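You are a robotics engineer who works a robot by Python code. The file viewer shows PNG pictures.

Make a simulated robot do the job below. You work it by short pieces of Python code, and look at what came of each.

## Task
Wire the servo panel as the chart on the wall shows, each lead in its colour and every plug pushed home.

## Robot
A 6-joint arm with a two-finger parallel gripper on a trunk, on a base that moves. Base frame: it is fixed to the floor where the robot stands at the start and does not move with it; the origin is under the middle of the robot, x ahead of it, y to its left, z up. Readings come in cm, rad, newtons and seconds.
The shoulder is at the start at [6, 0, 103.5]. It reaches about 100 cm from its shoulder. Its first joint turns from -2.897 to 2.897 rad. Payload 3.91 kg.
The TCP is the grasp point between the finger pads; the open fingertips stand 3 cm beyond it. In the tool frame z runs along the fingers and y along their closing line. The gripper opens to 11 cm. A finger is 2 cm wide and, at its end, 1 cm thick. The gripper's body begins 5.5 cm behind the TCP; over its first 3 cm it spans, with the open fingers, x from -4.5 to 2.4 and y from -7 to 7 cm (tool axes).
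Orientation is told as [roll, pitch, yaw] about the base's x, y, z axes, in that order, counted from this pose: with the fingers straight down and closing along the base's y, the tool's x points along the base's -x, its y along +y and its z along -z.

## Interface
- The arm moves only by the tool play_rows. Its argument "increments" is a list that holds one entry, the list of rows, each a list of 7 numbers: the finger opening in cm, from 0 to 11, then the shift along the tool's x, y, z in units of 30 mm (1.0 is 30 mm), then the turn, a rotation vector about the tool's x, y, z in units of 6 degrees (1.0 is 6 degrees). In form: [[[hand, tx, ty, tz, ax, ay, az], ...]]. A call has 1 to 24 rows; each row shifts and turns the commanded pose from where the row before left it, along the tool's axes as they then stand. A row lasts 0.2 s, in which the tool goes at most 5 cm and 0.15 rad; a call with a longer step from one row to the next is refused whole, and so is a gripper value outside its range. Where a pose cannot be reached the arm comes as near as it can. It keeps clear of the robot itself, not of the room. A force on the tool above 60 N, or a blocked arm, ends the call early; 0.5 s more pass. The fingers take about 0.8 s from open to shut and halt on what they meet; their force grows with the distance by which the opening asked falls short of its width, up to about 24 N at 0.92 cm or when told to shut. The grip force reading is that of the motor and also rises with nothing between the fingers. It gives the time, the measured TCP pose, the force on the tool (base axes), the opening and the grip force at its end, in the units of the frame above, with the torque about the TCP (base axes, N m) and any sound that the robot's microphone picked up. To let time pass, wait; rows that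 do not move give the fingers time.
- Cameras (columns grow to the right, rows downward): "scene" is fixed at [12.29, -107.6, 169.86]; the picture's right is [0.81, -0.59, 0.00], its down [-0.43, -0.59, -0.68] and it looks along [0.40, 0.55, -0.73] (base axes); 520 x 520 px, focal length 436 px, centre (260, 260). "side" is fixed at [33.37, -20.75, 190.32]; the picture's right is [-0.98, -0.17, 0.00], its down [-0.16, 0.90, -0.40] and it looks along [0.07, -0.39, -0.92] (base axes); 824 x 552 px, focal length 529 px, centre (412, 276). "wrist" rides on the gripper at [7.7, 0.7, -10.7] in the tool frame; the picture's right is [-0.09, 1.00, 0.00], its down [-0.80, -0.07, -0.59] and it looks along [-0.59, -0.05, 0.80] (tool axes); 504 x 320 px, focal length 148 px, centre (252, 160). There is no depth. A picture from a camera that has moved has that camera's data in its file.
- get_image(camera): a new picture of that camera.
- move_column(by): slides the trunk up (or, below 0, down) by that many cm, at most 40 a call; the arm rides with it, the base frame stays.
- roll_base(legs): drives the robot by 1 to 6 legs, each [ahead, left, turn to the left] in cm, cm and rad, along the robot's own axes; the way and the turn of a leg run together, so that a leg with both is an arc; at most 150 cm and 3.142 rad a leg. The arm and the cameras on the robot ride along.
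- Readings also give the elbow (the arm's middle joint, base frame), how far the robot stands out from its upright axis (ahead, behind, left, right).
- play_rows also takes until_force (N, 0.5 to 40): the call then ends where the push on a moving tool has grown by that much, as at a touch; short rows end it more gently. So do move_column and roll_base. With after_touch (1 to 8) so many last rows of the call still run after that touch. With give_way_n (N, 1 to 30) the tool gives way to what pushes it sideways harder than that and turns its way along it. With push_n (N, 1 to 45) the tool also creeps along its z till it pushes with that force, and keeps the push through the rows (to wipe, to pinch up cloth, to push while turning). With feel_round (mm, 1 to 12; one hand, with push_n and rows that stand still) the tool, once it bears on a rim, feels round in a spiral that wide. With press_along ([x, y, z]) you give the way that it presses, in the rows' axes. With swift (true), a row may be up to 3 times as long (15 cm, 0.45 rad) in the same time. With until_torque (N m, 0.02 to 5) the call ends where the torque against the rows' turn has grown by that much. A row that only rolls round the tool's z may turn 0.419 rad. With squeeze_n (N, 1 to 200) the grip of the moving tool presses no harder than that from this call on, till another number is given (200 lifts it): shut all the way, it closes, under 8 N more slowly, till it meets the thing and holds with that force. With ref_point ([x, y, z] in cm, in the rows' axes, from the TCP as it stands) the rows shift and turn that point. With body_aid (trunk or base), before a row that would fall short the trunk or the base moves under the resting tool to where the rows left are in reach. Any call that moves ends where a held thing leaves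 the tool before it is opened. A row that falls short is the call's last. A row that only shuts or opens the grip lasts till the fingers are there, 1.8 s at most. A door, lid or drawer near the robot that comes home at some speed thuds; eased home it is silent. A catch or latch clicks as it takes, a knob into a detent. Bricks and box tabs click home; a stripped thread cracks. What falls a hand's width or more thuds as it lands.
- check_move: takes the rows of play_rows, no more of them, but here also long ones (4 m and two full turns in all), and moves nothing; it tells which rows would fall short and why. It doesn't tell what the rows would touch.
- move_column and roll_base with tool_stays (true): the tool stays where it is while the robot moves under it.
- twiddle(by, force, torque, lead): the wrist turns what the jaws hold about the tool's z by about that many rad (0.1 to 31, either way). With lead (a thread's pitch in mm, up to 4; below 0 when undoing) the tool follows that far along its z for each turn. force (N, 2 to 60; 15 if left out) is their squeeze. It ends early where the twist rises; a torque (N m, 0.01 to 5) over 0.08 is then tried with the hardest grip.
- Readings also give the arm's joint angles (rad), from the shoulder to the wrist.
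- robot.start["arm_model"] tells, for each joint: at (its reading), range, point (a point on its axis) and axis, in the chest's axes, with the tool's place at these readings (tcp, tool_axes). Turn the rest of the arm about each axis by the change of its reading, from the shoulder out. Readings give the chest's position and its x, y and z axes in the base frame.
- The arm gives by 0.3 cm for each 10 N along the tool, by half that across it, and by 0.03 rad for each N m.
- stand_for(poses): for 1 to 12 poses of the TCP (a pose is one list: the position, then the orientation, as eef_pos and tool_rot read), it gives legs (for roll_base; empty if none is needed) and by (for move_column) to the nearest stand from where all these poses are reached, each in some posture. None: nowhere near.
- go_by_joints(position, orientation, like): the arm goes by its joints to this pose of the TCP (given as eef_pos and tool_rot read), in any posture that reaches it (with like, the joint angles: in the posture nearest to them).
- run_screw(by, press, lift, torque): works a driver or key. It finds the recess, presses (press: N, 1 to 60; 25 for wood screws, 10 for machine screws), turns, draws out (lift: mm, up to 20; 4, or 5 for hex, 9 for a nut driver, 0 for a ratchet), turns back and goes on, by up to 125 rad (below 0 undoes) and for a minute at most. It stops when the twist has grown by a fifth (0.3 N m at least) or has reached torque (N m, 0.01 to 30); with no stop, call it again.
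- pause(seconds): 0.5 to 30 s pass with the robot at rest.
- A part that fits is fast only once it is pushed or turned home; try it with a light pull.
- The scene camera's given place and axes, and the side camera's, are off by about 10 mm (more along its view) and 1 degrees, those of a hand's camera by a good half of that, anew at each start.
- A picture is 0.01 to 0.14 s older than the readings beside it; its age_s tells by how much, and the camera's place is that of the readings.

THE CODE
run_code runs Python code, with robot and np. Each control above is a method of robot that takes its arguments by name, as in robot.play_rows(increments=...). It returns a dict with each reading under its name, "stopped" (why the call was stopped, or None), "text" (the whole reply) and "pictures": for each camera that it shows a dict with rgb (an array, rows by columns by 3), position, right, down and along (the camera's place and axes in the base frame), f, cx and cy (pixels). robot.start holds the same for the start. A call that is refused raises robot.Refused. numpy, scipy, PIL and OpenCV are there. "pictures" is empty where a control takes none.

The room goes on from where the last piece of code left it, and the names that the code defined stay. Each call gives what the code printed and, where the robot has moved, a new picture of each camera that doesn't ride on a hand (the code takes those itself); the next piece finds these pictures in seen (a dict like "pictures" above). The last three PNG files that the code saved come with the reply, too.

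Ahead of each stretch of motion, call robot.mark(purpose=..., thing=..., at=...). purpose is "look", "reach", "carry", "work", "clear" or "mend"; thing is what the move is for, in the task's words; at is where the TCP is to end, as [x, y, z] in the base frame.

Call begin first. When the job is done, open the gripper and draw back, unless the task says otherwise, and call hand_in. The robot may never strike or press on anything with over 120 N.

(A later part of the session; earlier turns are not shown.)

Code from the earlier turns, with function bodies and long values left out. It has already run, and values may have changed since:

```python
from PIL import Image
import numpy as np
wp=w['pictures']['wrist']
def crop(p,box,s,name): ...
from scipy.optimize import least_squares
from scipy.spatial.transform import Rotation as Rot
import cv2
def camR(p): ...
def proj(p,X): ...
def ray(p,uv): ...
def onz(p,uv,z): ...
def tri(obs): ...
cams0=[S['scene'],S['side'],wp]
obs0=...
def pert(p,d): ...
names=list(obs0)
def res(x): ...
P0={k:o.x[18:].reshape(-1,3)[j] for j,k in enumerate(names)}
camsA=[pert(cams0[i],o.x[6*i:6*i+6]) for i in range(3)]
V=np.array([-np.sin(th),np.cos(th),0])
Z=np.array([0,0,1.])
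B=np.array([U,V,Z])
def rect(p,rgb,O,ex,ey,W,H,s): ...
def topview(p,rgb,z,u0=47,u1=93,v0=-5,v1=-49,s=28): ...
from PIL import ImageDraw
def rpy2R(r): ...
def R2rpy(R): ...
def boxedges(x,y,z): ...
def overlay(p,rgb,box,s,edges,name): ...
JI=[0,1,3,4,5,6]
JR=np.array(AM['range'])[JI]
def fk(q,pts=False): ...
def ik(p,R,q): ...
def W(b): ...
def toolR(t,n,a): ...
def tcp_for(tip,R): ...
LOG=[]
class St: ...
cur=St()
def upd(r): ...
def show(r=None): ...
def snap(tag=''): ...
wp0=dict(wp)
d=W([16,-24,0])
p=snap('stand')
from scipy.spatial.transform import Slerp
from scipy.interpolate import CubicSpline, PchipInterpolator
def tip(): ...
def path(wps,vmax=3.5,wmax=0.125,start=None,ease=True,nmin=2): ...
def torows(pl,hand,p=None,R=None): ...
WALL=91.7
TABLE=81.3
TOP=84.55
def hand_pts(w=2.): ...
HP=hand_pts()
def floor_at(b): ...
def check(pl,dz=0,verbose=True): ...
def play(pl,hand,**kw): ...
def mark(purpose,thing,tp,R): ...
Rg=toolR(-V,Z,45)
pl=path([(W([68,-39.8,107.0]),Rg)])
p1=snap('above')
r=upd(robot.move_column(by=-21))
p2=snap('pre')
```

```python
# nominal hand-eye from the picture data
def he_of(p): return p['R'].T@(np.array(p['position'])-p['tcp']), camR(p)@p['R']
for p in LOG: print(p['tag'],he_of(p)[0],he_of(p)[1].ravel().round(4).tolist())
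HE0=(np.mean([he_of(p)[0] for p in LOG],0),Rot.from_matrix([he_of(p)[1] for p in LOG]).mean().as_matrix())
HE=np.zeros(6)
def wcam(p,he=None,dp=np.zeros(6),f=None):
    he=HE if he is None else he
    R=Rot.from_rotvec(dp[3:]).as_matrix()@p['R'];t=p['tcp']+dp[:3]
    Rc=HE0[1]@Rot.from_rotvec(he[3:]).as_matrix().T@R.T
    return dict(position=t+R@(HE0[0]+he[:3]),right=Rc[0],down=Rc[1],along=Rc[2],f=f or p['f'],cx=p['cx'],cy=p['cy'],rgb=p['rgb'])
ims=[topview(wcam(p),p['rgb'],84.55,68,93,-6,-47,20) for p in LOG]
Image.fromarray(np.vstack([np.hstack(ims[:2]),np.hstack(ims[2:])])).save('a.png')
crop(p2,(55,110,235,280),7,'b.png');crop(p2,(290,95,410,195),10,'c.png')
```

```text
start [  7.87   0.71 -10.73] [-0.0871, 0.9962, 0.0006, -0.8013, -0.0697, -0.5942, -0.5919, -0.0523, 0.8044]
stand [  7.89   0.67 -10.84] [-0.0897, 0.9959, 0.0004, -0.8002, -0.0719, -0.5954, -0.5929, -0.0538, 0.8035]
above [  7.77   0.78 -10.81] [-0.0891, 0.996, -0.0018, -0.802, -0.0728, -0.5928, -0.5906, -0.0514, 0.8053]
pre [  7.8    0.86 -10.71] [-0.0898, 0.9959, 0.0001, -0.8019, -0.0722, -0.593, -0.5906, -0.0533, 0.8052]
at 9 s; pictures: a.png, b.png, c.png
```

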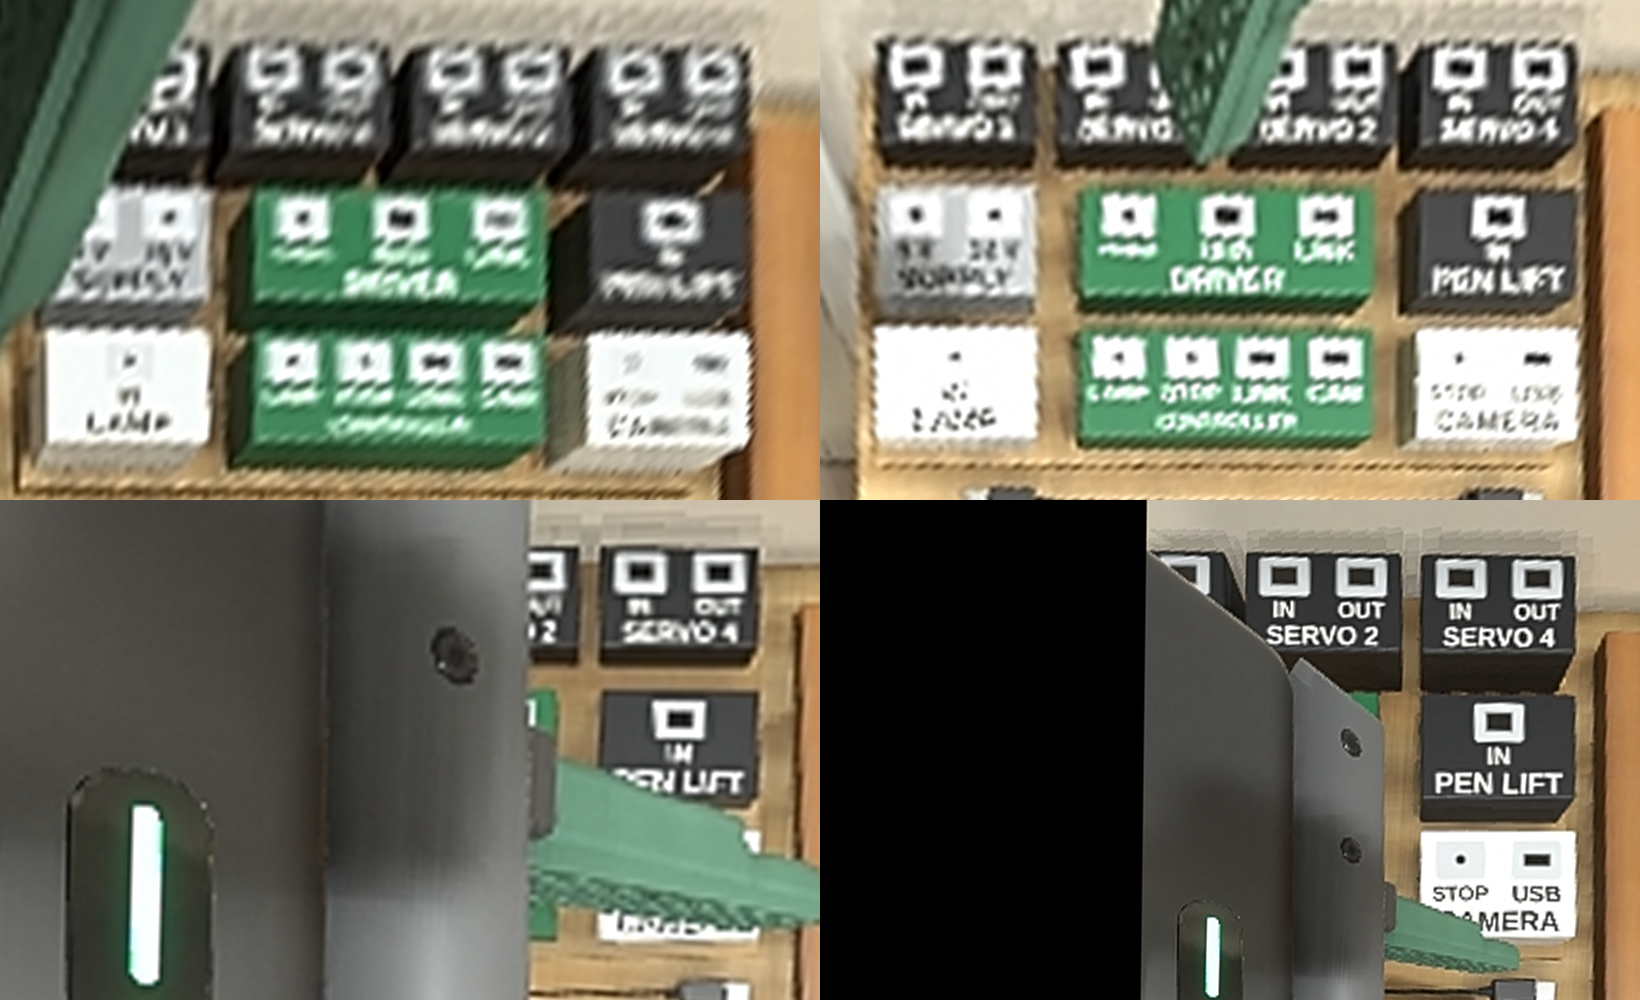

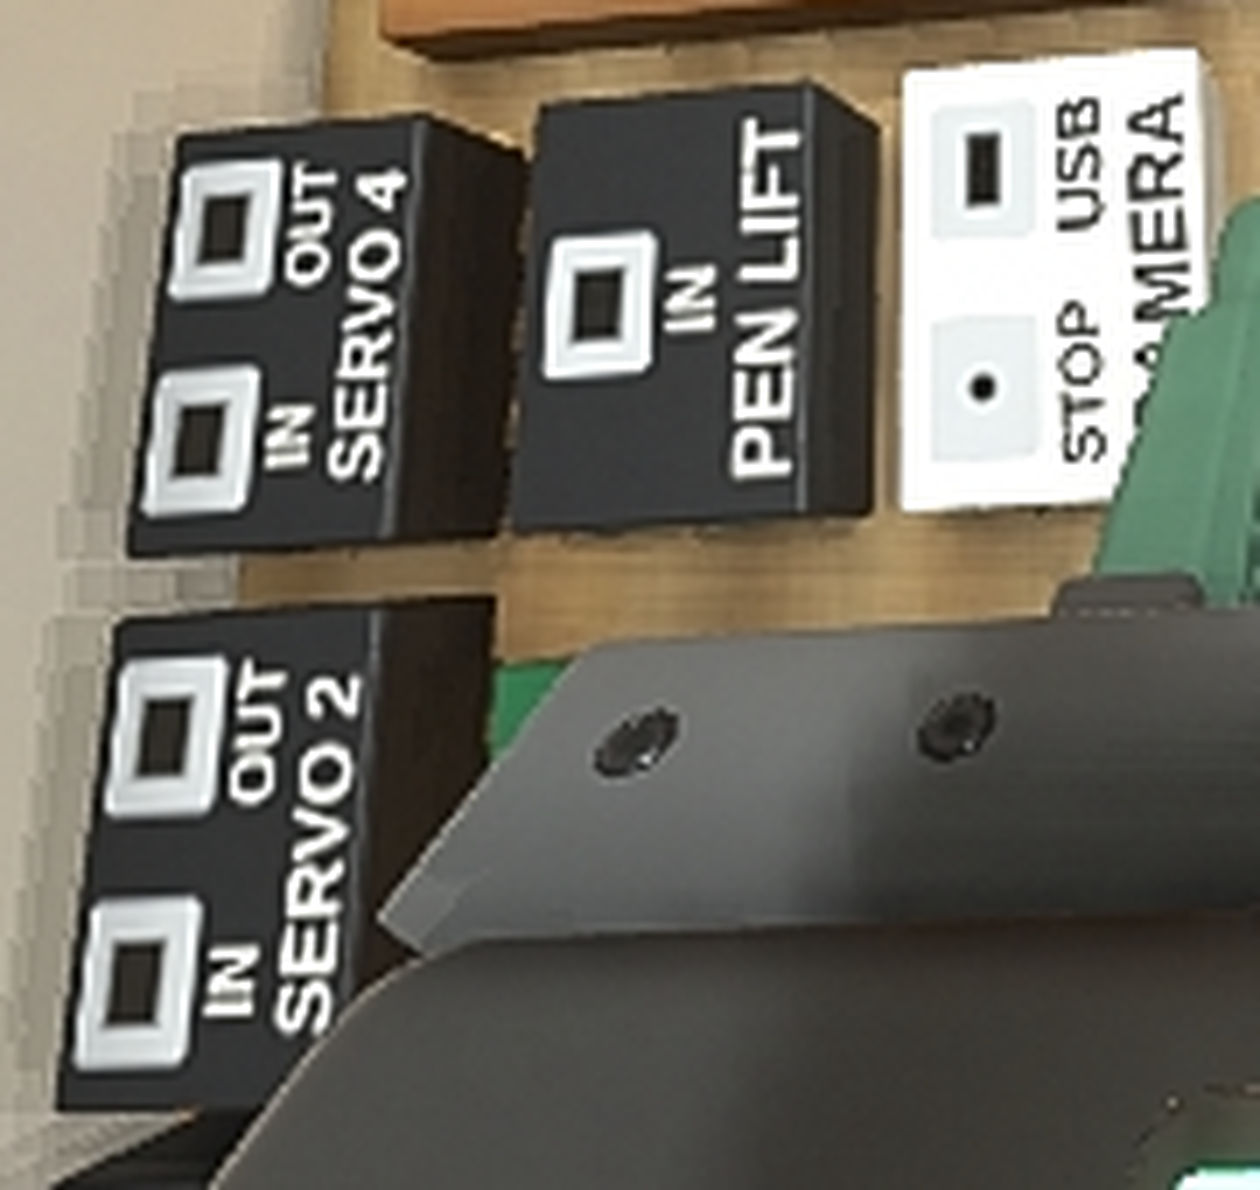

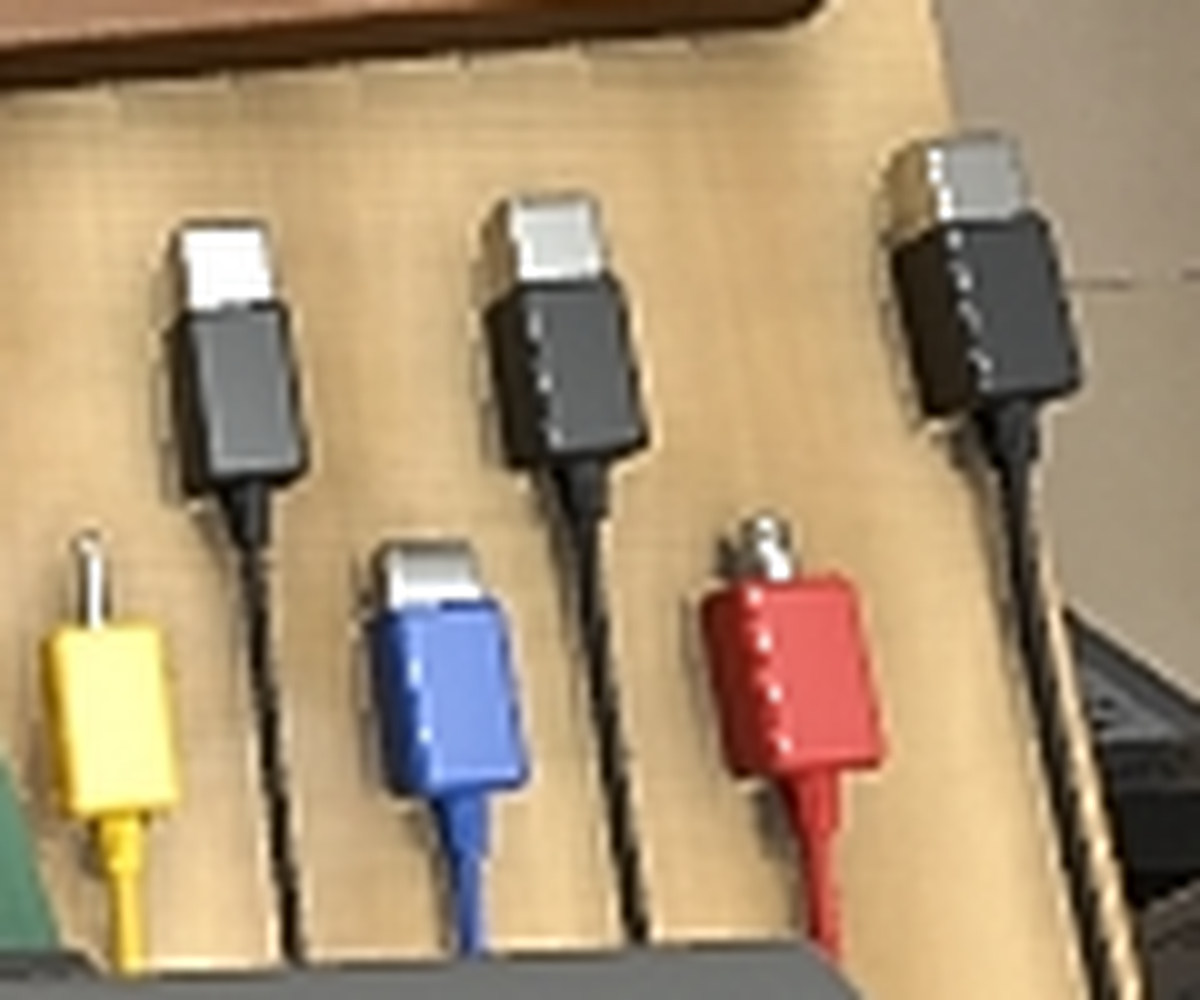

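```python
SOCK=names[:21]
SB={k:(B@P0[k]).copy() for k in SOCK}
def stype(k): return 'rj' if k[0]=='s' and k[1].isdigit() or k in('drv_bus','pen_in') else 'usb' if k in('drv_link','ctl_link','ctl_cam','cam_usb') else 'dc' if k in('sup_5','sup_12','drv_pow') else 'jack'
HS={'rj':(.5,.68),'usb':(.3,.68),'dc':(.33,.33),'jack':(.25,.25)}
from scipy.ndimage import gaussian_filter,map_coordinates
from scipy.special import erf
def patch(c,cb,hu,hv,s=20):
    gu,gv=np.meshgrid(np.arange(-hu,hu+1e-6,1/s),np.arange(-hv,hv+1e-6,1/s),indexing='ij')
    X=(np.stack([cb[0]+gu,cb[1]+gv,0*gu+cb[2]],-1).reshape(-1,3))@B
    uv=proj(c,X)-0.5;g=c['rgb'].astype(float).mean(2)
    ok=(uv.min()>1) and uv[:,0].max()<g.shape[1]-2 and uv[:,1].max()<g.shape[0]-2 and ((X-c['position'])@c['along']).min()>0
    return gu,gv,map_coordinates(g,[uv[:,1],uv[:,0]],order=1,mode='nearest').reshape(gu.shape),ok
def find_sock(c,k,search=.5):
    cb=SB[k].copy();hu,hv=HS[stype(k)]
    gu,gv,g,ok=patch(c,cb,1.0+search,1.3+search)
    if not ok: return None
    tu,tv=np.meshgrid(np.arange(-.85,.851,.05),np.arange(-1.1,1.101,.05),indexing='ij')
    T=gaussian_filter(1.-((abs(tu)<hu)&(abs(tv)<hv)),2.5).astype(np.float32)
    m=cv2.matchTemplate(g.astype(np.float32),T,cv2.TM_CCOEFF_NORMED);i,j=np.unravel_index(m.argmax(),m.shape)
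    sc=m.max();cb[0]+=gu[i+17,0];cb[1]+=gv[0,j+22]
    for it in range(3):
        gu,gv,g,ok=patch(c,cb,min(hu+.35,.8),min(hv+.35,1.05))
        hi=np.percentile(g,80);lo=g.min();w=np.clip((hi-g)/(hi-lo+1e-6)-.25,0,1)
        cb[0]+=(w*gu).sum()/w.sum();cb[1]+=(w*gv).sum()/w.sum()
    return proj(c,W(cb))[0],sc,cb,hi-lo
def detect(c,ks=SOCK,thr=.72):
    out={}
    for k in ks:
        d=find_sock(c,k)
        if d and d[1]>thr and d[3]>60: out[k]=d
    return out
for i in (0,1): camsA[i]['rgb']=cams0[i]['rgb']
OBS={}
for nm,c in [('scene',camsA[0]),('side',camsA[1])]+[(j,wcam(p)) for j,p in enumerate(LOG)]:
    d=detect(c);OBS[nm]={k:v[0] for k,v in d.items()}
    print(nm,{k:(round(v[1],2),(v[2]-SB[k])[:2].round(2).tolist()) for k,v in d.items()})
def blob(p,uv,r,dark=True):
    g=p['rgb'].astype(float).mean(2);uv=np.array(uv,float)
    for it in range(4):
        yy,xx=np.mgrid[:g.shape[0],:g.shape[1]]+.5;m=(xx-uv[0])**2+(yy-uv[1])**2<r*r
        v=g[m];hi=np.percentile(v,75);lo=np.percentile(v,10);w=np.clip((hi-v)/(hi-lo),0,.7)-.25;w=np.clip(w,0,1)
        uv=np.array([(w*xx[m]).sum(),(w*yy[m]).sum()])/w.sum()
    return uv
for p in LOG: print([blob(p,np.array(u)/2.5,9.5).round(2).tolist() for u in [(364,540),(479,534),(776,519),(905,512)]])
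```

```text
scene {'lamp_in': (np.float32(0.96), [-0.01, -0.03]), 'sup_5': (np.float32(0.97), [0.0, 0.01]), 'sup_12': (np.float32(0.97), [0.01, 0.03]), 's1_in': (np.float32(0.94), [0.1, 0.06]), 's1_out': (np.float32(0.94), [0.11, 0.08]), 's3_in': (np.float32(0.95), [0.07, -0.05]), 's3_out': (np.float32(0.95), [0.06, 0.04]), 's2_in': (np.float32(0.96), [0.01, -0.05]), 's2_out': (np.float32(0.96), [0.03, -0.01]), 's4_in': (np.float32(0.97), [-0.01, 0.01]), 's4_out': (np.float32(0.97), [0.02, 0.01]), 'drv_pow': (np.float32(0.96), [0.0, 0.04]), 'drv_bus': (np.float32(0.96), [0.02, 0.04]), 'drv_link': (np.float32(0.98), [0.04, 0.1]), 'ctl_lamp': (np.float32(0.91), [-0.02, 0.0]), 'ctl_stop': (np.float32(0.91), [-0.03, -0.02]), 'ctl_link': (np.float32(0.98), [-0.04, 0.02]), 'ctl_cam': (np.float32(0.98), [-0.06, 0.05]), 'pen_in': (np.float32(0.97), [-0.04, 0.04]), 'cam_stop': (np.float32(0.95), [-0.04, -0.07]), 'cam_usb': (np.float32(0.99), [-0.06, -0.06])}
side {'lamp_in': (np.float32(0.91), [-0.05, -0.02]), 'sup_5': (np.float32(0.96), [-0.04, -0.04]), 'sup_12': (np.float32(0.96), [-0.03, -0.03]), 's1_in': (np.float32(0.97), [0.01, -0.04]), 's1_out': (np.float32(0.97), [0.03, 0.02]), 's3_in': (np.float32(0.97), [0.02, -0.08]), 's3_out': (np.float32(0.97), [0.01, -0.05]), 's2_in': (np.float32(0.97), [-0.04, -0.08]), 's2_out': (np.float32(0.97), [-0.0, -0.05]), 's4_in': (np.float32(0.97), [-0.04, 0.03]), 's4_out': (np.float32(0.97), [0.0, 0.05]), 'drv_pow': (np.float32(0.96), [-0.04, -0.0]), 'drv_bus': (np.float32(0.97), [0.01, -0.01]), 'drv_link': (np.float32(0.98), [0.03, 0.06]), 'ctl_lamp': (np.float32(0.93), [-0.02, -0.03]), 'ctl_stop': (np.float32(0.93), [-0.03, -0.04]), 'ctl_link': (np.float32(0.98), [-0.03, 0.01]), 'ctl_cam': (np.float32(0.98), [-0.03, -0.0]), 'pen_in': (np.float32(0.98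), [-0.03, 0.06]), 'cam_stop': (np.float32(0.94), [0.01, -0.02]), 'cam_usb': (np.float32(0.98), [-0.01, -0.01])}
0 {'lamp_in': (np.float32(0.96), [0.01, 0.26]), 'sup_12': (np.float32(0.96), [0.14, 0.2]), 's3_in': (np.float32(0.83), [0.22, 0.06]), 's3_out': (np.float32(0.82), [0.25, 0.07]), 's2_in': (np.float32(0.83), [0.11, -0.04]), 's2_out': (np.float32(0.81), [0.16, 0.01]), 's4_in': (np.float32(0.83), [0.04, 0.18]), 's4_out': (np.float32(0.8), [0.06, 0.2]), 'drv_pow': (np.float32(0.89), [0.13, 0.21]), 'drv_bus': (np.float32(0.94), [0.11, 0.17]), 'drv_link': (np.float32(0.91), [0.07, 0.19]), 'ctl_lamp': (np.float32(0.85), [0.04, 0.23]), 'ctl_stop': (np.float32(0.83), [0.02, 0.2]), 'ctl_link': (np.float32(0.95), [-0.0, 0.22]), 'ctl_cam': (np.float32(0.95), [-0.01, 0.19]), 'pen_in': (np.float32(0.84), [-0.03, 0.23]), 'cam_usb': (np.float32(0.95), [-0.08, 0.24])}
1 {'lamp_in': (np.float32(0.95), [0.25, -0.04]), 'sup_5': (np.float32(0.98), [0.26, -0.08]), 'sup_12': (np.float32(0.95), [0.26, -0.07]), 's1_in': (np.float32(0.94), [0.39, -0.07]), 's1_out': (np.float32(0.92), [0.38, -0.07]), 's3_in': (np.float32(0.93), [0.35, -0.2]), 's2_out': (np.float32(0.93), [0.29, -0.23]), 's4_in': (np.float32(0.94), [0.22, -0.17]), 's4_out': (np.float32(0.93), [0.25, -0.18]), 'drv_pow': (np.float32(0.94), [0.24, -0.07]), 'drv_bus': (np.float32(0.94), [0.28, -0.09]), 'drv_link': (np.float32(0.94), [0.27, -0.07]), 'ctl_lamp': (np.float32(0.89), [0.23, -0.11]), 'ctl_stop': (np.float32(0.94), [0.2, -0.07]), 'ctl_link': (np.float32(0.96), [0.18, -0.07]), 'ctl_cam': (np.float32(0.97), [0.17, -0.13]), 'pen_in': (np.float32(0.94), [0.18, -0.13]), 'cam_stop': (np.float32(0.93), [0.18, -0.14]), 'cam_usb': (np.float32(0.97), [0.15, -0.09])}
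2 {'s2_out': (np.float32(0.77), [0.1, 0.02]), 's4_in': (np.float32(0.94), [0.05, -0.18]), 's4_out': (np.float32(0.96), [0.05, -0.16]), 'pen_in': (np.float32(0.95), [0.04, -0.14])}
3 {'s2_in': (np.float32(0.96), [-0.15, -0.47]), 's2_out': (np.float32(0.96), [-0.13, -0.34]), 's4_in': (np.float32(0.95), [-0.27, -0.19]), 's4_out': (np.float32(0.95), [-0.26, -0.08]), 'pen_in': (np.float32(0.96), [-0.07, -0.1]), 'cam_stop': (np.float32(0.89), [0.12, -0.21]), 'cam_usb': (np.float32(0.96), [0.1, -0.08])}
[[146.17, 215.58], [191.7, 213.33], [310.22, 208.71], [361.94, 205.07]]
[[146.08, 216.01], [191.69, 213.77], [310.06, 207.74], [361.93, 205.07]]
[[146.04, 216.32], [191.87, 215.29], [310.11, 207.29], [361.9, 204.78]]
[[146.04, 216.31], [192.26, 216.29], [310.1, 207.13], [361.9, 204.86]]
at 9 s; pictures: none, as the robot has not moved
```

```python
def sc_(d,o,s): return {k:(o[0]+v[0]/s,o[1]+v[1]/s) for k,v in d.items()}
EX={2:sc_(dict(pC=(589,86),pD=(741,70),pA=(599,293),pB=(768,279),d12=(138,354),dpow=(157,230),dbus=(171,147),dlink=(182,69),dl=(279,412),dcl=(290,297),dck=(297,206),dcc=(302,161),dusb=(311,48)),(0,0),2.5),
3:sc_(dict(pA=(551,141),pB=(878,106)),(0,0),2.5),
1:sc_(dict(pA=(182,134),d12=(165,513),dpow=(56,494),dl=(268,453),dcl=(160,431),dck=(65,411),dcc=(8,400)),(0,0),2.5),
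0:sc_(dict(dl=(54,507)),(0,0),2.5),
'side':{**sc_(dict(d12=(261,777),dpow=(367,657),dbus=(443,574),dlink=(517,494),dl=(270,913),dcl=(392,773),dck=(495,657),dcc=(546,598),dusb=(682,442)),(230,10),5),'pA':(406.9,227),'pB':(477.1,267.2),'pC':(467,145.5),'pD':(534.5,180.5)},
'scene':sc_(dict(d12=(166,385),dpow=(239,514),dbus=(299,616),dlink=(365,726),dl=(111,467),dcl=(193,616),dck=(274,765),dcc=(319,847),dusb=(458,1101)),(360,180),5)}
del OBS[2]['s2_out']
EXN=sorted({k for d in EX.values() for k in d})
def c0(nm): return camsA[0] if nm=='scene' else camsA[1] if nm=='side' else wcam(LOG[nm])
EXP={k:tri([(c0(nm),d[k]) for nm,d in EX.items() if k in d]) for k in EXN}
SCREW=np.array([(145.8,216),(191.7,213.7),(310.2,207.7),(361.9,205)])
ROW={k:0 if SB[k][0]<78 else 1 if SB[k][0]<86 else 2 for k in SOCK}
TOOLV=dict(tcp=np.zeros(3),R=np.eye(3),f=wp['f'],cx=252.,cy=160.,rgb=None)
def tool_from_cam(p):   # tool pose implied by the picture's own camera data
    R=camR(p).T@HE0[1]; u_,_,vt=np.linalg.svd(R);R=u_@vt; return np.array(p['position'])-R@HE0[0],R
def BA(views,usecam=0.5,verbose=True):
    nv=len(views)
    base=[]
    for j in views:
        p=dict(LOG[j]);t,R=tool_from_cam(p);p['tcp']=p['tcp']*(1-usecam)+t*usecam;p['R']=Rot.from_matrix([p['R'],R]).mean(weights=[1-usecam+1e-9,usecam+1e-9]).as_matrix();base.append(p)
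    x0=np.r_[HE,np.zeros(12),np.zeros(6*nv),[74.9,82,89.3,84.55,0],[SB[k][1] for k in SOCK],np.array([EXP[k] for k in EXN]).ravel(),[2.,-6.5,2.2,4.3]]
    def un(x):
        i=18+6*nv;L=x[i:i+5];vs=x[i+5:i+26];E=x[i+26:-4].reshape(-1,3)
        sb={k:np.array([L[ROW[k]]-L[4]*(vs[n]+26),vs[n]+L[4]*(L[ROW[k]]-82),L[3]]) for n,k in enumerate(SOCK)}
        cs={'scene':pert(cams0[0],x[6:12]),'side':pert(cams0[1],x[12:18])}
        for n,j in enumerate(views): cs[j]=wcam(base[n],x[:6],x[18+6*n:24+6*n])
        return sb,dict(zip(EXN,E)),cs,L
    def res(x):
        sb,E,cs,L=un(x);r=[]
        for nm,c in cs.items():
            ks=list(OBS.get(nm,{}))
            if ks: r.append(((proj(c,np.array([sb[k] for k in ks])@B)-np.array([OBS[nm][k] for k in ks]))/.2).ravel())
            ks=list(EX.get(nm,{}))
            if ks: r.append(((proj(c,np.array([E[k] for k in ks]))-np.array([EX[nm][k] for k in ks]))/.4).ravel())
        s=x[-4:];r.append(((proj(wcam(TOOLV,x[:6]),np.array([[s[0],y,s[1]] for y in(-s[3],-s[2],s[2],s[3])]))-SCREW)/.4).ravel());r.append([(s[0]-2.1)/.3])
        r+=[x[:3]/.35,x[3:6]/.007,x[6:9]/.8,x[9:12]/.012,x[12:15]/.8,x[15:18]/.012]
        d=x[18:18+6*nv].reshape(-1,6);r+=[(d[:,:3]/.06).ravel(),(d[:,3:]/.0015).ravel()]
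        return np.concatenate(r)
    o=least_squares(res,x0,loss='soft_l1',f_scale=2,x_scale='jac')
    sb,E,cs,L=un(o.x);sd=np.sqrt(np.diag(np.linalg.inv(o.jac.T@o.jac)))
    if verbose:
        print('cost',round(o.cost,1),len(o.fun),'HE',o.x[:3],np.degrees(o.x[3:6]),'sd',sd[:3],np.degrees(sd[3:6]),'L',L,np.degrees(L[4]),'screw',o.x[-4:])
        print((o.x[18:18+6*nv].reshape(-1,6)*[1,1,1,57.3,57.3,57.3]))
    return o.x,sb,E,cs
for uc in (0,1,.5): x,sb,E_,cs=BA([0,1,2,3],uc)
for k in SOCK: print(k,sb[k])
for k in EXN: print(k,B@E_[k])
```

```text
cost 23.4 317 HE [-0.13 -0.15  0.42] [ 0.07  0.36 -0.09] sd [0.12 0.04 0.18] [0.08 0.1  0.11] L [75.36 82.54 90.03 83.51 -0.  ] -0.019598026328616788 screw [ 2.05 -6.38  2.64  4.81]
[[ 0.   -0.01 -0.02  0.01  0.02 -0.  ]
 [ 0.02 -0.01 -0.02  0.02 -0.04  0.03]
 [ 0.06  0.    0.03 -0.02 -0.03  0.03]
 [-0.11  0.02  0.01 -0.02  0.   -0.04]]
cost 23.5 317 HE [-0.02 -0.13  0.52] [ 0.09  0.38 -0.05] sd [0.12 0.04 0.18] [0.08 0.1  0.11] L [75.3  82.49 89.99 83.45 -0.  ] -0.0319270384128204 screw [ 2.06 -6.21  2.69  4.9 ]
[[-0.   -0.02  0.   -0.01  0.   -0.06]
 [ 0.02  0.01 -0.04  0.04 -0.    0.08]
 [ 0.05 -0.01  0.03 -0.02 -0.03  0.03]
 [-0.07  0.03  0.   -0.    0.01 -0.04]]
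cost 23.0 317 HE [-0.08 -0.14  0.47] [ 0.08  0.37 -0.07] sd [0.12 0.04 0.18] [0.08 0.1  0.11] L [75.33 82.51 90.01 83.48 -0.  ] -0.02658972358438566 screw [ 2.05 -6.29  2.67  4.86]
[[ 0.   -0.02 -0.01  0.    0.01 -0.03]
 [ 0.02  0.   -0.03  0.03 -0.02  0.05]
 [ 0.05 -0.01  0.03 -0.02 -0.03  0.03]
 [-0.09  0.02  0.01 -0.01  0.   -0.04]]
lamp_in [ 75.34 -13.    83.48]
sup_5 [ 82.52 -10.99  83.48]
sup_12 [ 82.52 -14.98  83.48]
s1_in [ 90.02 -11.    83.48]
s1_out [ 90.02 -14.99  83.48]
s3_in [ 90.02 -20.19  83.48]
s3_out [ 90.01 -24.17  83.48]
s2_in [ 90.01 -29.39  83.48]
s2_out [ 90.01 -33.37  83.48]
s4_in [ 90.01 -38.55  83.48]
s4_out [ 90.   -42.55  83.48]
drv_pow [ 82.52 -21.77  83.48]
drv_bus [ 82.51 -26.76  83.48]
drv_link [ 82.51 -31.77  83.48]
ctl_lamp [ 75.33 -21.26  83.48]
ctl_stop [ 75.33 -24.96  83.48]
ctl_link [ 75.33 -28.56  83.48]
ctl_cam [ 75.33 -32.26  83.48]
pen_in [ 82.51 -40.55  83.48]
cam_stop [ 75.32 -38.54  83.48]
cam_usb [ 75.32 -42.54  83.48]
d12 [ 92.62 -42.5  105.64]
dbus [ 92.57 -54.26 105.61]
dcc [ 92.59 -59.77  98.44]
dck [ 92.65 -56.02  98.38]
dcl [ 92.5  -48.8   98.57]
dl [ 92.58 -40.49  98.51]
dlink [ 92.54 -59.24 105.65]
dpow [ 92.63 -49.28 105.61]
dusb [ 92.55 -70.02  98.49]
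pA [ 72.26 -55.2   81.63]
pB [ 53.09 -55.15  81.68]
pC [ 72.25 -82.96  81.89]
pD [ 53.06 -83.09  81.64]
at 9 s; pictures: none, as the robot has not moved
```

```python
def adopt(x,sb,E_,cs):
    global HE,SB,EXP,CS
    HE=x[:6].copy();SB=sb;EXP=E_;CS=cs
adopt(x,sb,E_,cs);CS['scene']['rgb']=cams0[0]['rgb'];CS['side']['rgb']=cams0[1]['rgb']
def fing(w):
    E=[]
    for s_ in (1,-1): E+=[(a,b,'yellow') for a,b in boxedges((-1,1),(w/2*s_,(w/2+1)*s_),(-1,3))]
    return E
tc=wcam(TOOLV)
overlay(tc,LOG[1]['rgb'],(150,120,230,205),8,fing(11),'t1.png');overlay(tc,LOG[1]['rgb'],(295,120,375,205),8,fing(11),'t2.png')
Image.fromarray(np.hstack([np.array(Image.open('t1.png')),np.array(Image.open('t2.png'))])).save('a.png')
overlay(tc,LOG[3]['rgb'],(205,120,305,205),10,fing(2.23),'b.png')
# plug heights: triangulate body centres again
for k in names[21:]:
    o_=[(CS['scene'],obs0[k][0]),(CS['side'],obs0[k][1])]+([(CS[0],obs0[k][2])] if obs0[k][2] else [])
    P0[k]=tri(o_);print(k,B@P0[k])
Image.fromarray(topview(CS[3],LOG[3]['rgb'],81.2,47,73,-33,-48,45)).save('c.png')
```

```text
k1a [ 49.35 -16.13  81.12]
k1b [ 49.48 -42.37  80.8 ]
ra [ 52.88 -11.33  80.77]
rb [ 52.87 -37.69  80.89]
k2a [ 55.15 -15.68  81.  ]
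k2b [ 55.08 -42.06  80.98]
ba [ 57.41 -11.35  80.73]
bb [ 57.33 -37.74  81.04]
k3a [ 59.62 -15.74  80.98]
k3b [ 59.55 -42.06  80.84]
ya [ 61.84 -11.35  80.96]
yb [ 61.83 -37.71  81.  ]
k4a [ 63.43 -16.87  80.97]
k4b [ 65.15 -43.2   80.81]
ga [ 66.33 -11.4   80.79]
gb [ 66.26 -37.66  80.93]
k5a [ 68.6  -15.73  80.83]
k5b [ 68.53 -42.1   80.88]
tcorner [48.72 -7.44 80.08]
pcorner [ 70.59 -45.03  80.69]
at 9 s; pictures: a.png, b.png, c.png
```

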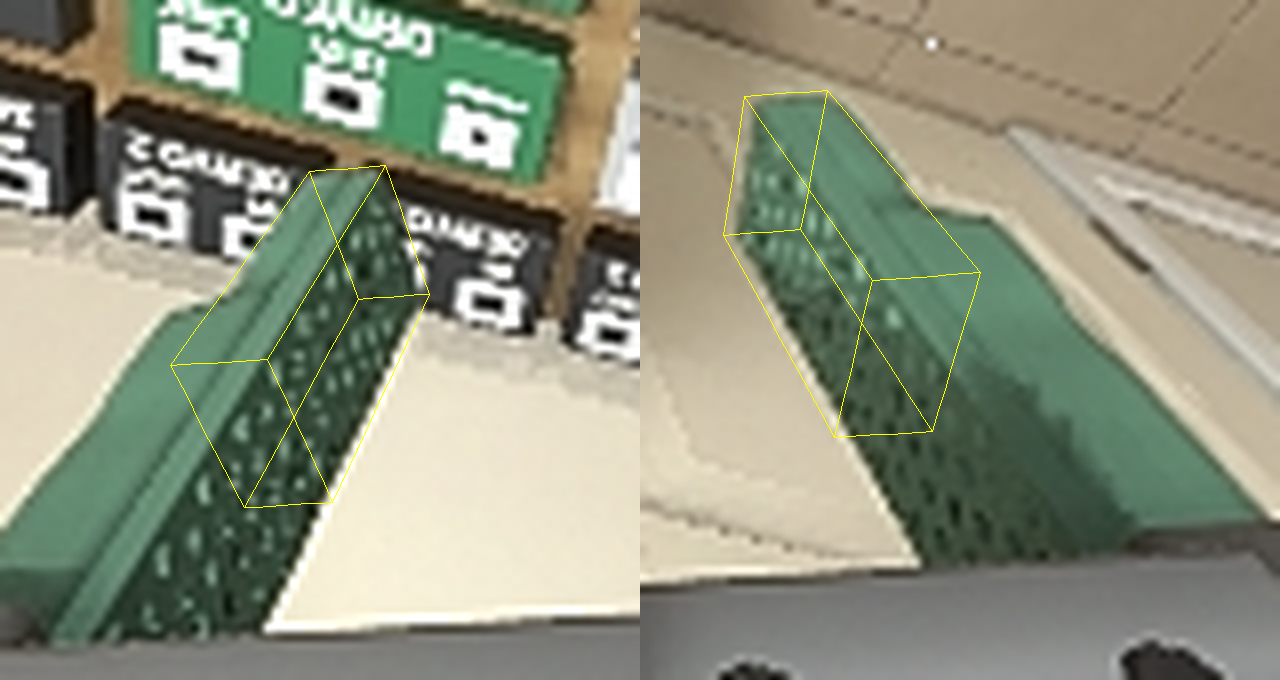

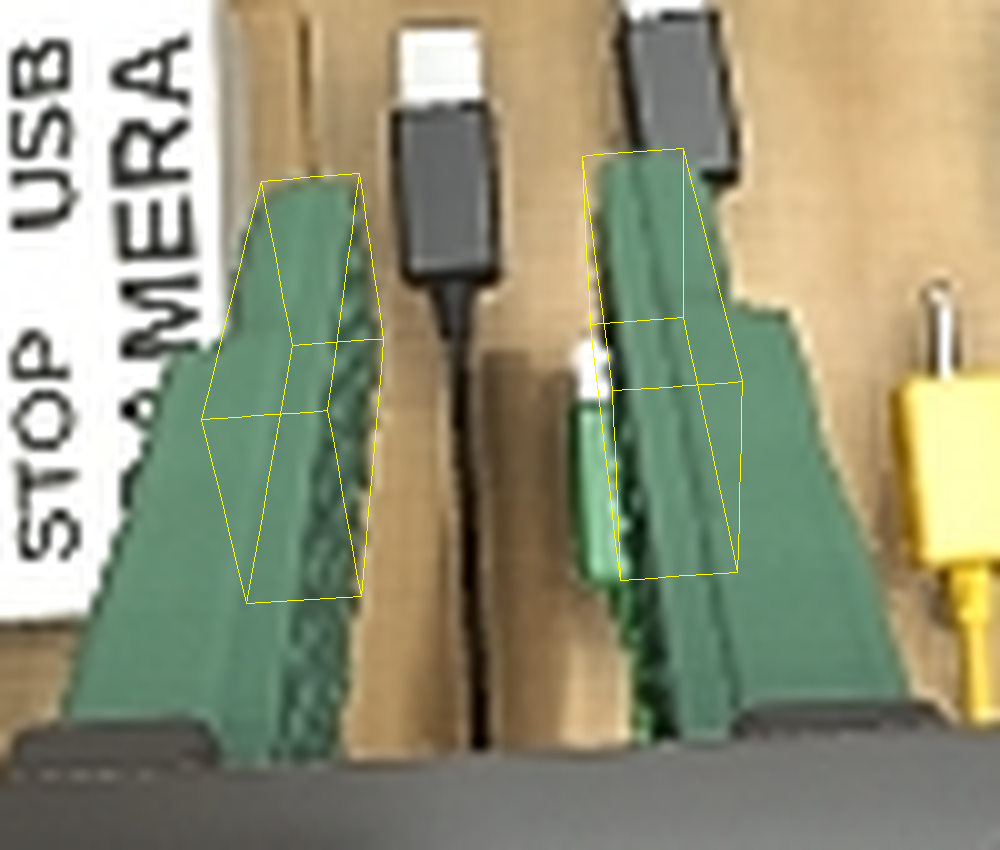

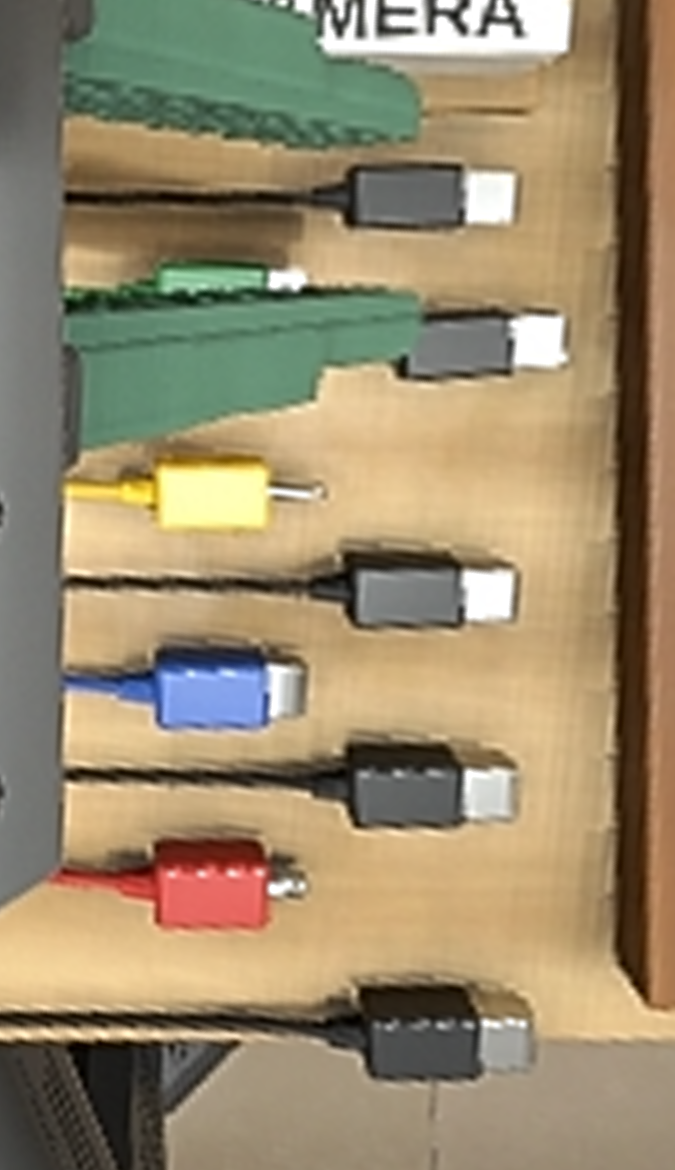

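```python
WALL=92.5;TABLE=80.25;TOP=83.48
def floor_at(b):
    u,v=b[...,0],b[...,1]
    h=np.where((u>48.5)&(v<-7),TABLE,0.)
    h=np.where((u>49)&(v<-45.8),81.7,h)
    return np.where((u>71.0)&(v<-8.8)&(v>-44.7),TOP,h)
def vcam(p):
    q=dict(p);t,R=tool_from_cam(p);q['tcp']=(p['tcp']+t)/2;q['R']=Rot.from_matrix([p['R'],R]).mean().as_matrix();c=wcam(q);c['tcp']=q['tcp'];c['R']=q['R'];return c
def gridview(c,z,u0,u1,v0,v1,s=100,name=None,marks=()):
    im=Image.fromarray(topview(c,c['rgb'],z,u0,u1,v0,v1,s));d=ImageDraw.Draw(im)
    for u in range(int(np.ceil(u0)),int(u1)+1): y=(u1-u)*s;d.line([(0,y),(8,y)],fill='cyan');d.text((10,y-5),str(u),fill='cyan')
    for v in range(int(np.ceil(v1)),int(np.floor(v0))+1): x=(v0-v)*s;d.line([(x,0),(x,8)],fill='cyan');d.text((x-8,10),str(v),fill='cyan')
    for m in marks: x,y=(v0-m[1])*s,(u1-m[0])*s;d.line([(x-6,y),(x+6,y)],fill='red');d.line([(x,y-6),(x,y+6)],fill='red')
    if name: im.save(name)
    return im
g=W([68.57,-42.3,TABLE+.8])
mark('reach','first black lead, right plug',g,Rg)
pl=path([(W([68.57,-42.0,82.5]),Rg)],vmax=2);check(pl)
play(pl,1.8);show()
p=snap('k5b near');c=vcam(p)
gridview(c,81.25,65,72,-38,-46,120,'a.png',[(68.67,-40.73),(68.67,-43.29)])
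overlay(tc,p['rgb'],(205,100,305,205),10,fing(1.8),'b.png')
```

```text
{'n': 4.0, 'wall': 16.9, 'floor': 1.8, 'lim': 0.82, 'j6': (1.11, 1.19), 'dq': 0.03, 'err': 0.01} qend [ 0.41  0.57  1.67 -0.91  1.11 -1.06]
t 10.4 tip [ 68.36 -42.07  82.44] F [ 0.66 -1.02 -0.1 ] T [ 0.02  0.01 -0.01] w 1.85 0.1 q [ 0.41  0.56  1.68 -0.91  1.11 -1.05] ch 82.5 stop None
at 10 s; pictures: scene, side, a.png, b.png
```

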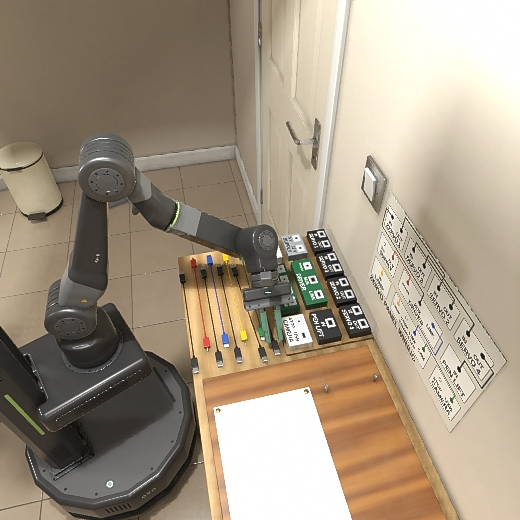

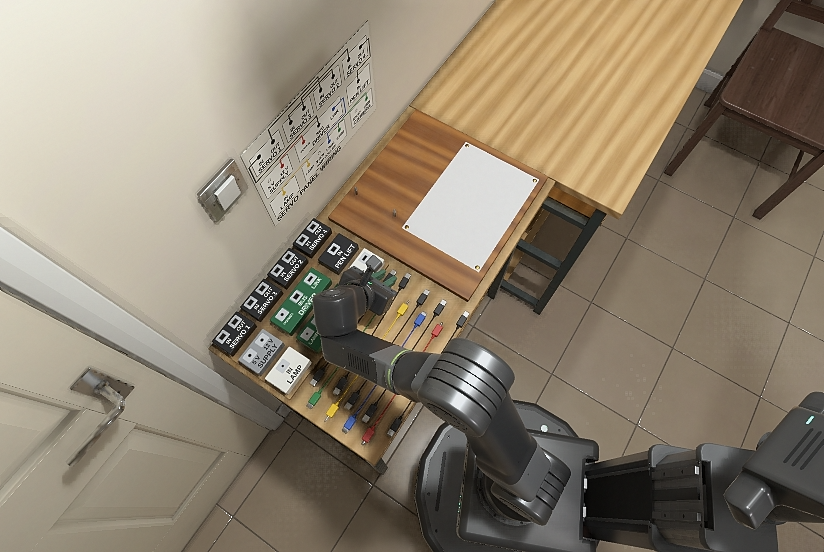

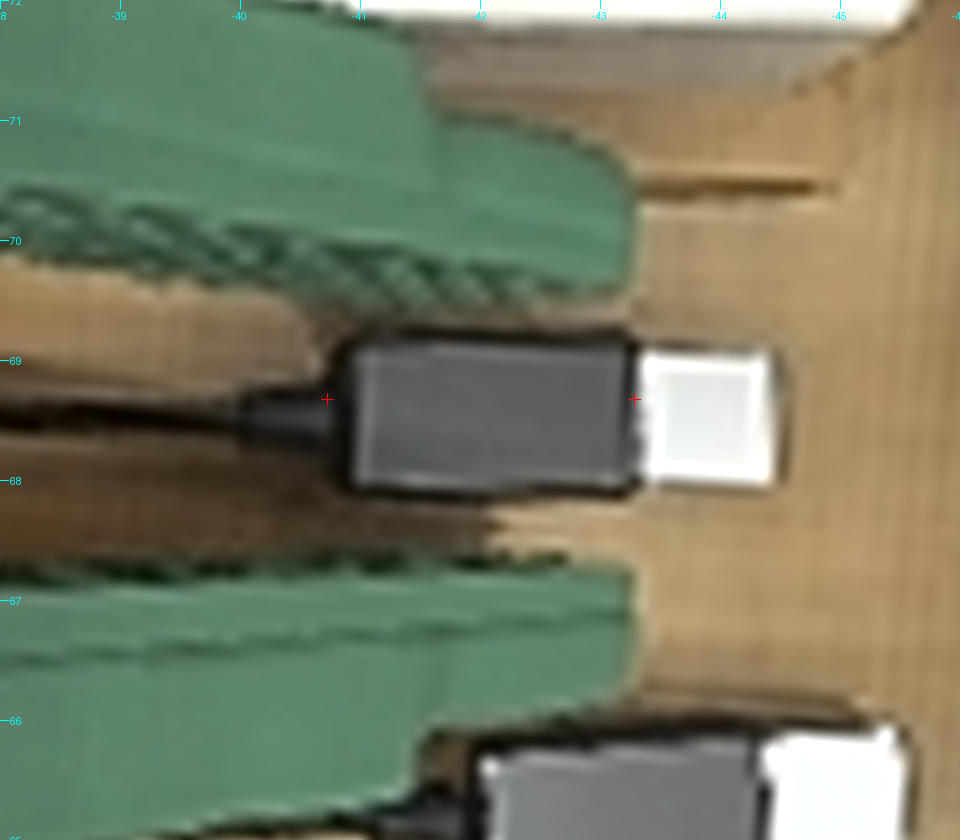

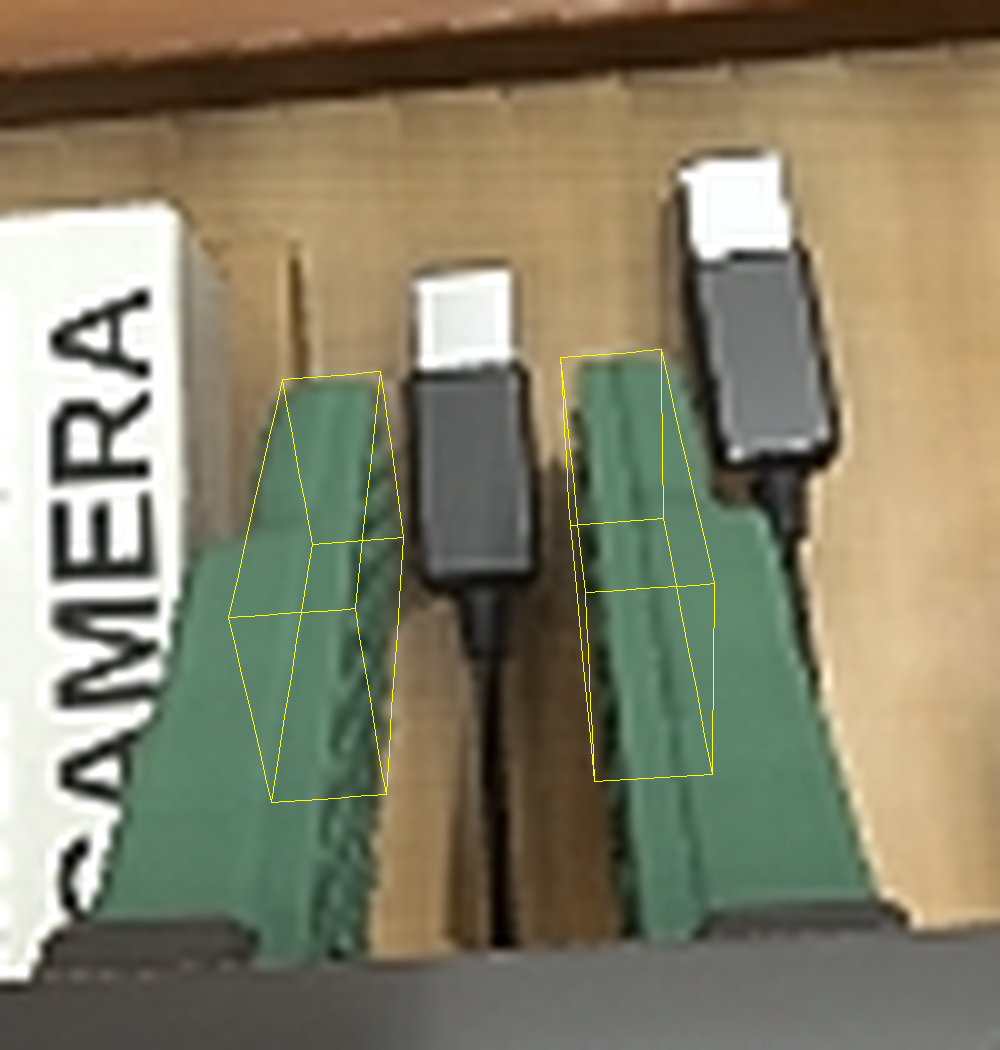

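```python
def line(d,n,p=None,R=None):
    p=cur.p if p is None else p;R=cur.R if R is None else R
    return [(p+np.array(d)*(i+1)/n,R) for i in range(n)]
t0=B@tip()
pl=line(W([0.02,-42.3-t0[1],81.4-t0[2]]),2,R=Rg);pl+=line(-Z*.8,6,pl[-1][0],Rg)
r=play(pl,1.8,until_force=2.5);show();print(r['text'])
p=snap('k5b down');c=vcam(p)
gridview(c,81.25,65,72,-38,-46,120,'a.png')
print(B@(c['tcp']+3*c['R'][:,2]))
```

```text
t 12.2 tip [ 68.26 -42.48  80.84] F [ 0.19  1.6  -0.4 ] T [-0.01  0.03  0.  ] w 1.85 0.2 q [ 0.42  0.59  1.71 -0.93  1.07 -1.02] ch 82.5 stop None
clock: 12.2
eef_pos: [46.9, -63.94, 82.96]
tool_rot: [-0.004, 0.785, 1.161]
ft_force: [0.8, 1.4, -0.4]
ft_torque: [0.0, 0.03, 0.0]
gripper_width: 1.85
gripper_force: 0.2
joint angles: [0.419, 0.586, 0.0, 1.707, -0.934, 1.075, -1.016]
elbow: [29.31, -35.55, 120.93]
joints allow a turn about the tool's z of: [4.014, -1.92]
trunk travel left (down, up): [-24.0, 30.0]
robot x, y, heading: [4.98, -27.81, 0.005]
stands out: [52.6, 28.0, 28.0, 39.3]
chest position: [5.27, -27.89, 82.53]
chest axes: [[1.0, 0.0032, -0.0009], [-0.0032, 1.0, 0.0008], [0.0009, -0.0008, 1.0]]
[ 68.24 -42.33  80.77]
at 12 s; pictures: scene, side, a.png
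```

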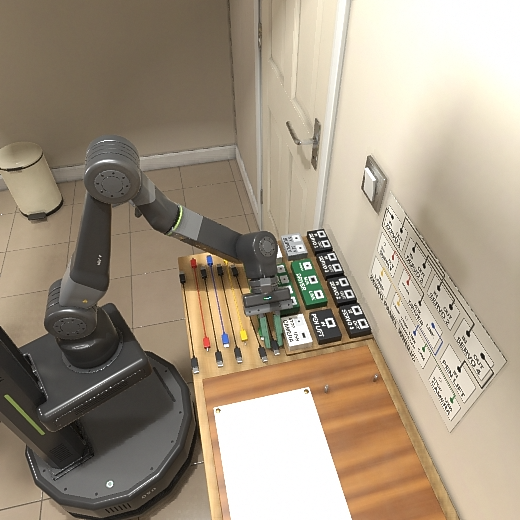

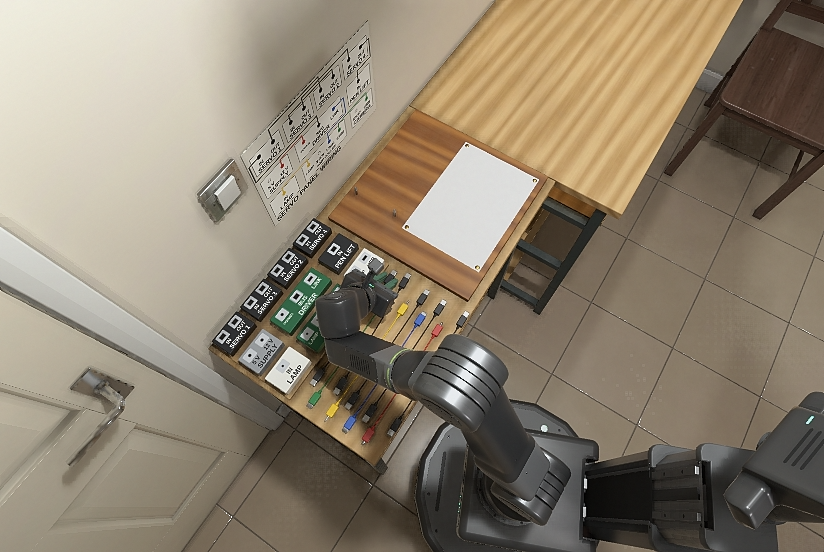

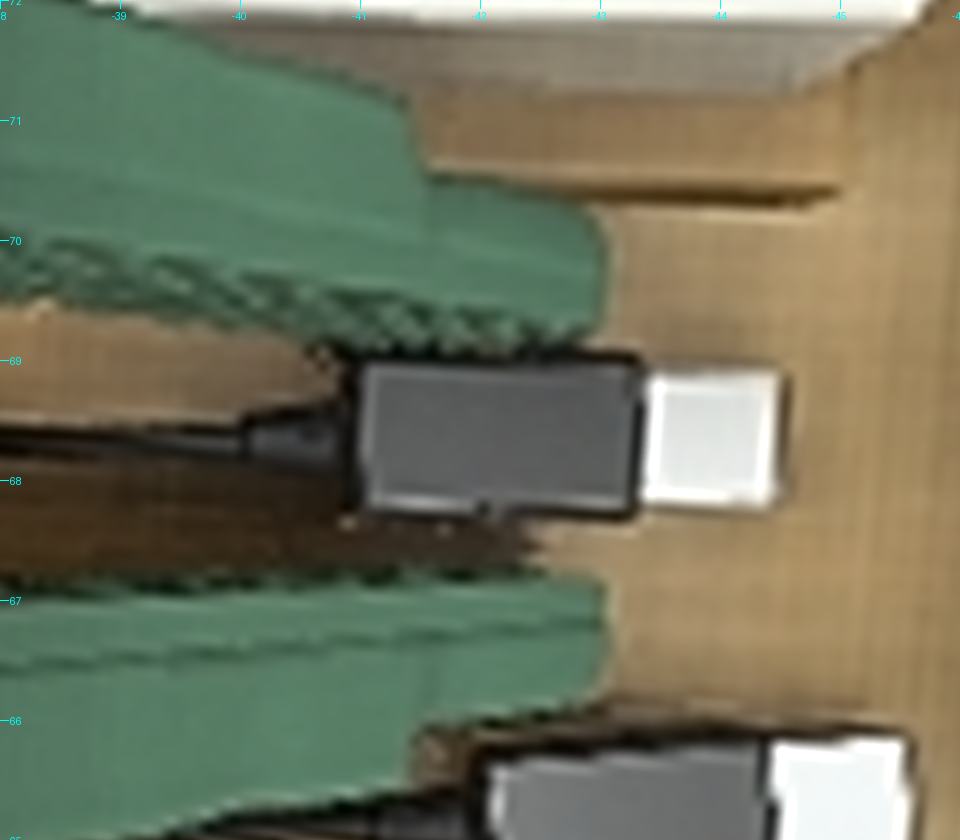

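```python
r=upd(robot.play_rows(increments=[[[0,0,0,0,0,0,0]]*3]));show();print(r['text'])
p=snap('k5b grip');c=vcam(p)
gridview(c,81.25,65,72,-38,-46,120,'a.png')
print(B@(c['tcp']+3*c['R'][:,2]))
```

```text
t 13.5 tip [ 68.26 -42.42  80.83] F [0.45 0.73 0.1 ] T [0.03 0.01 0.02] w 1.39 24.1 q [ 0.42  0.59  1.71 -0.93  1.07 -1.02] ch 82.5 stop None
clock: 13.5
eef_pos: [46.92, -63.89, 82.95]
tool_rot: [-0.004, 0.784, 1.164]
ft_force: [0.7, 0.5, 0.1]
mean force: [0.04, -0.1, 0.09]
ft_torque: [0.03, 0.0, 0.02]
gripper_width: 1.39
gripper_force: 24.1
joint angles: [0.417, 0.586, 0.0, 1.707, -0.932, 1.075, -1.016]
elbow: [29.31, -35.55, 120.93]
joints allow a turn about the tool's z of: [4.014, -1.92]
trunk travel left (down, up): [-24.0, 30.0]
robot x, y, heading: [4.98, -27.81, 0.005]
stands out: [52.6, 28.0, 28.0, 39.1]
chest position: [5.27, -27.89, 82.53]
chest axes: [[1.0, 0.0032, -0.0009], [-0.0032, 1.0, 0.0008], [0.0009, -0.0008, 1.0]]
[ 68.25 -42.27  80.75]
at 14 s; pictures: scene, side, a.png
```

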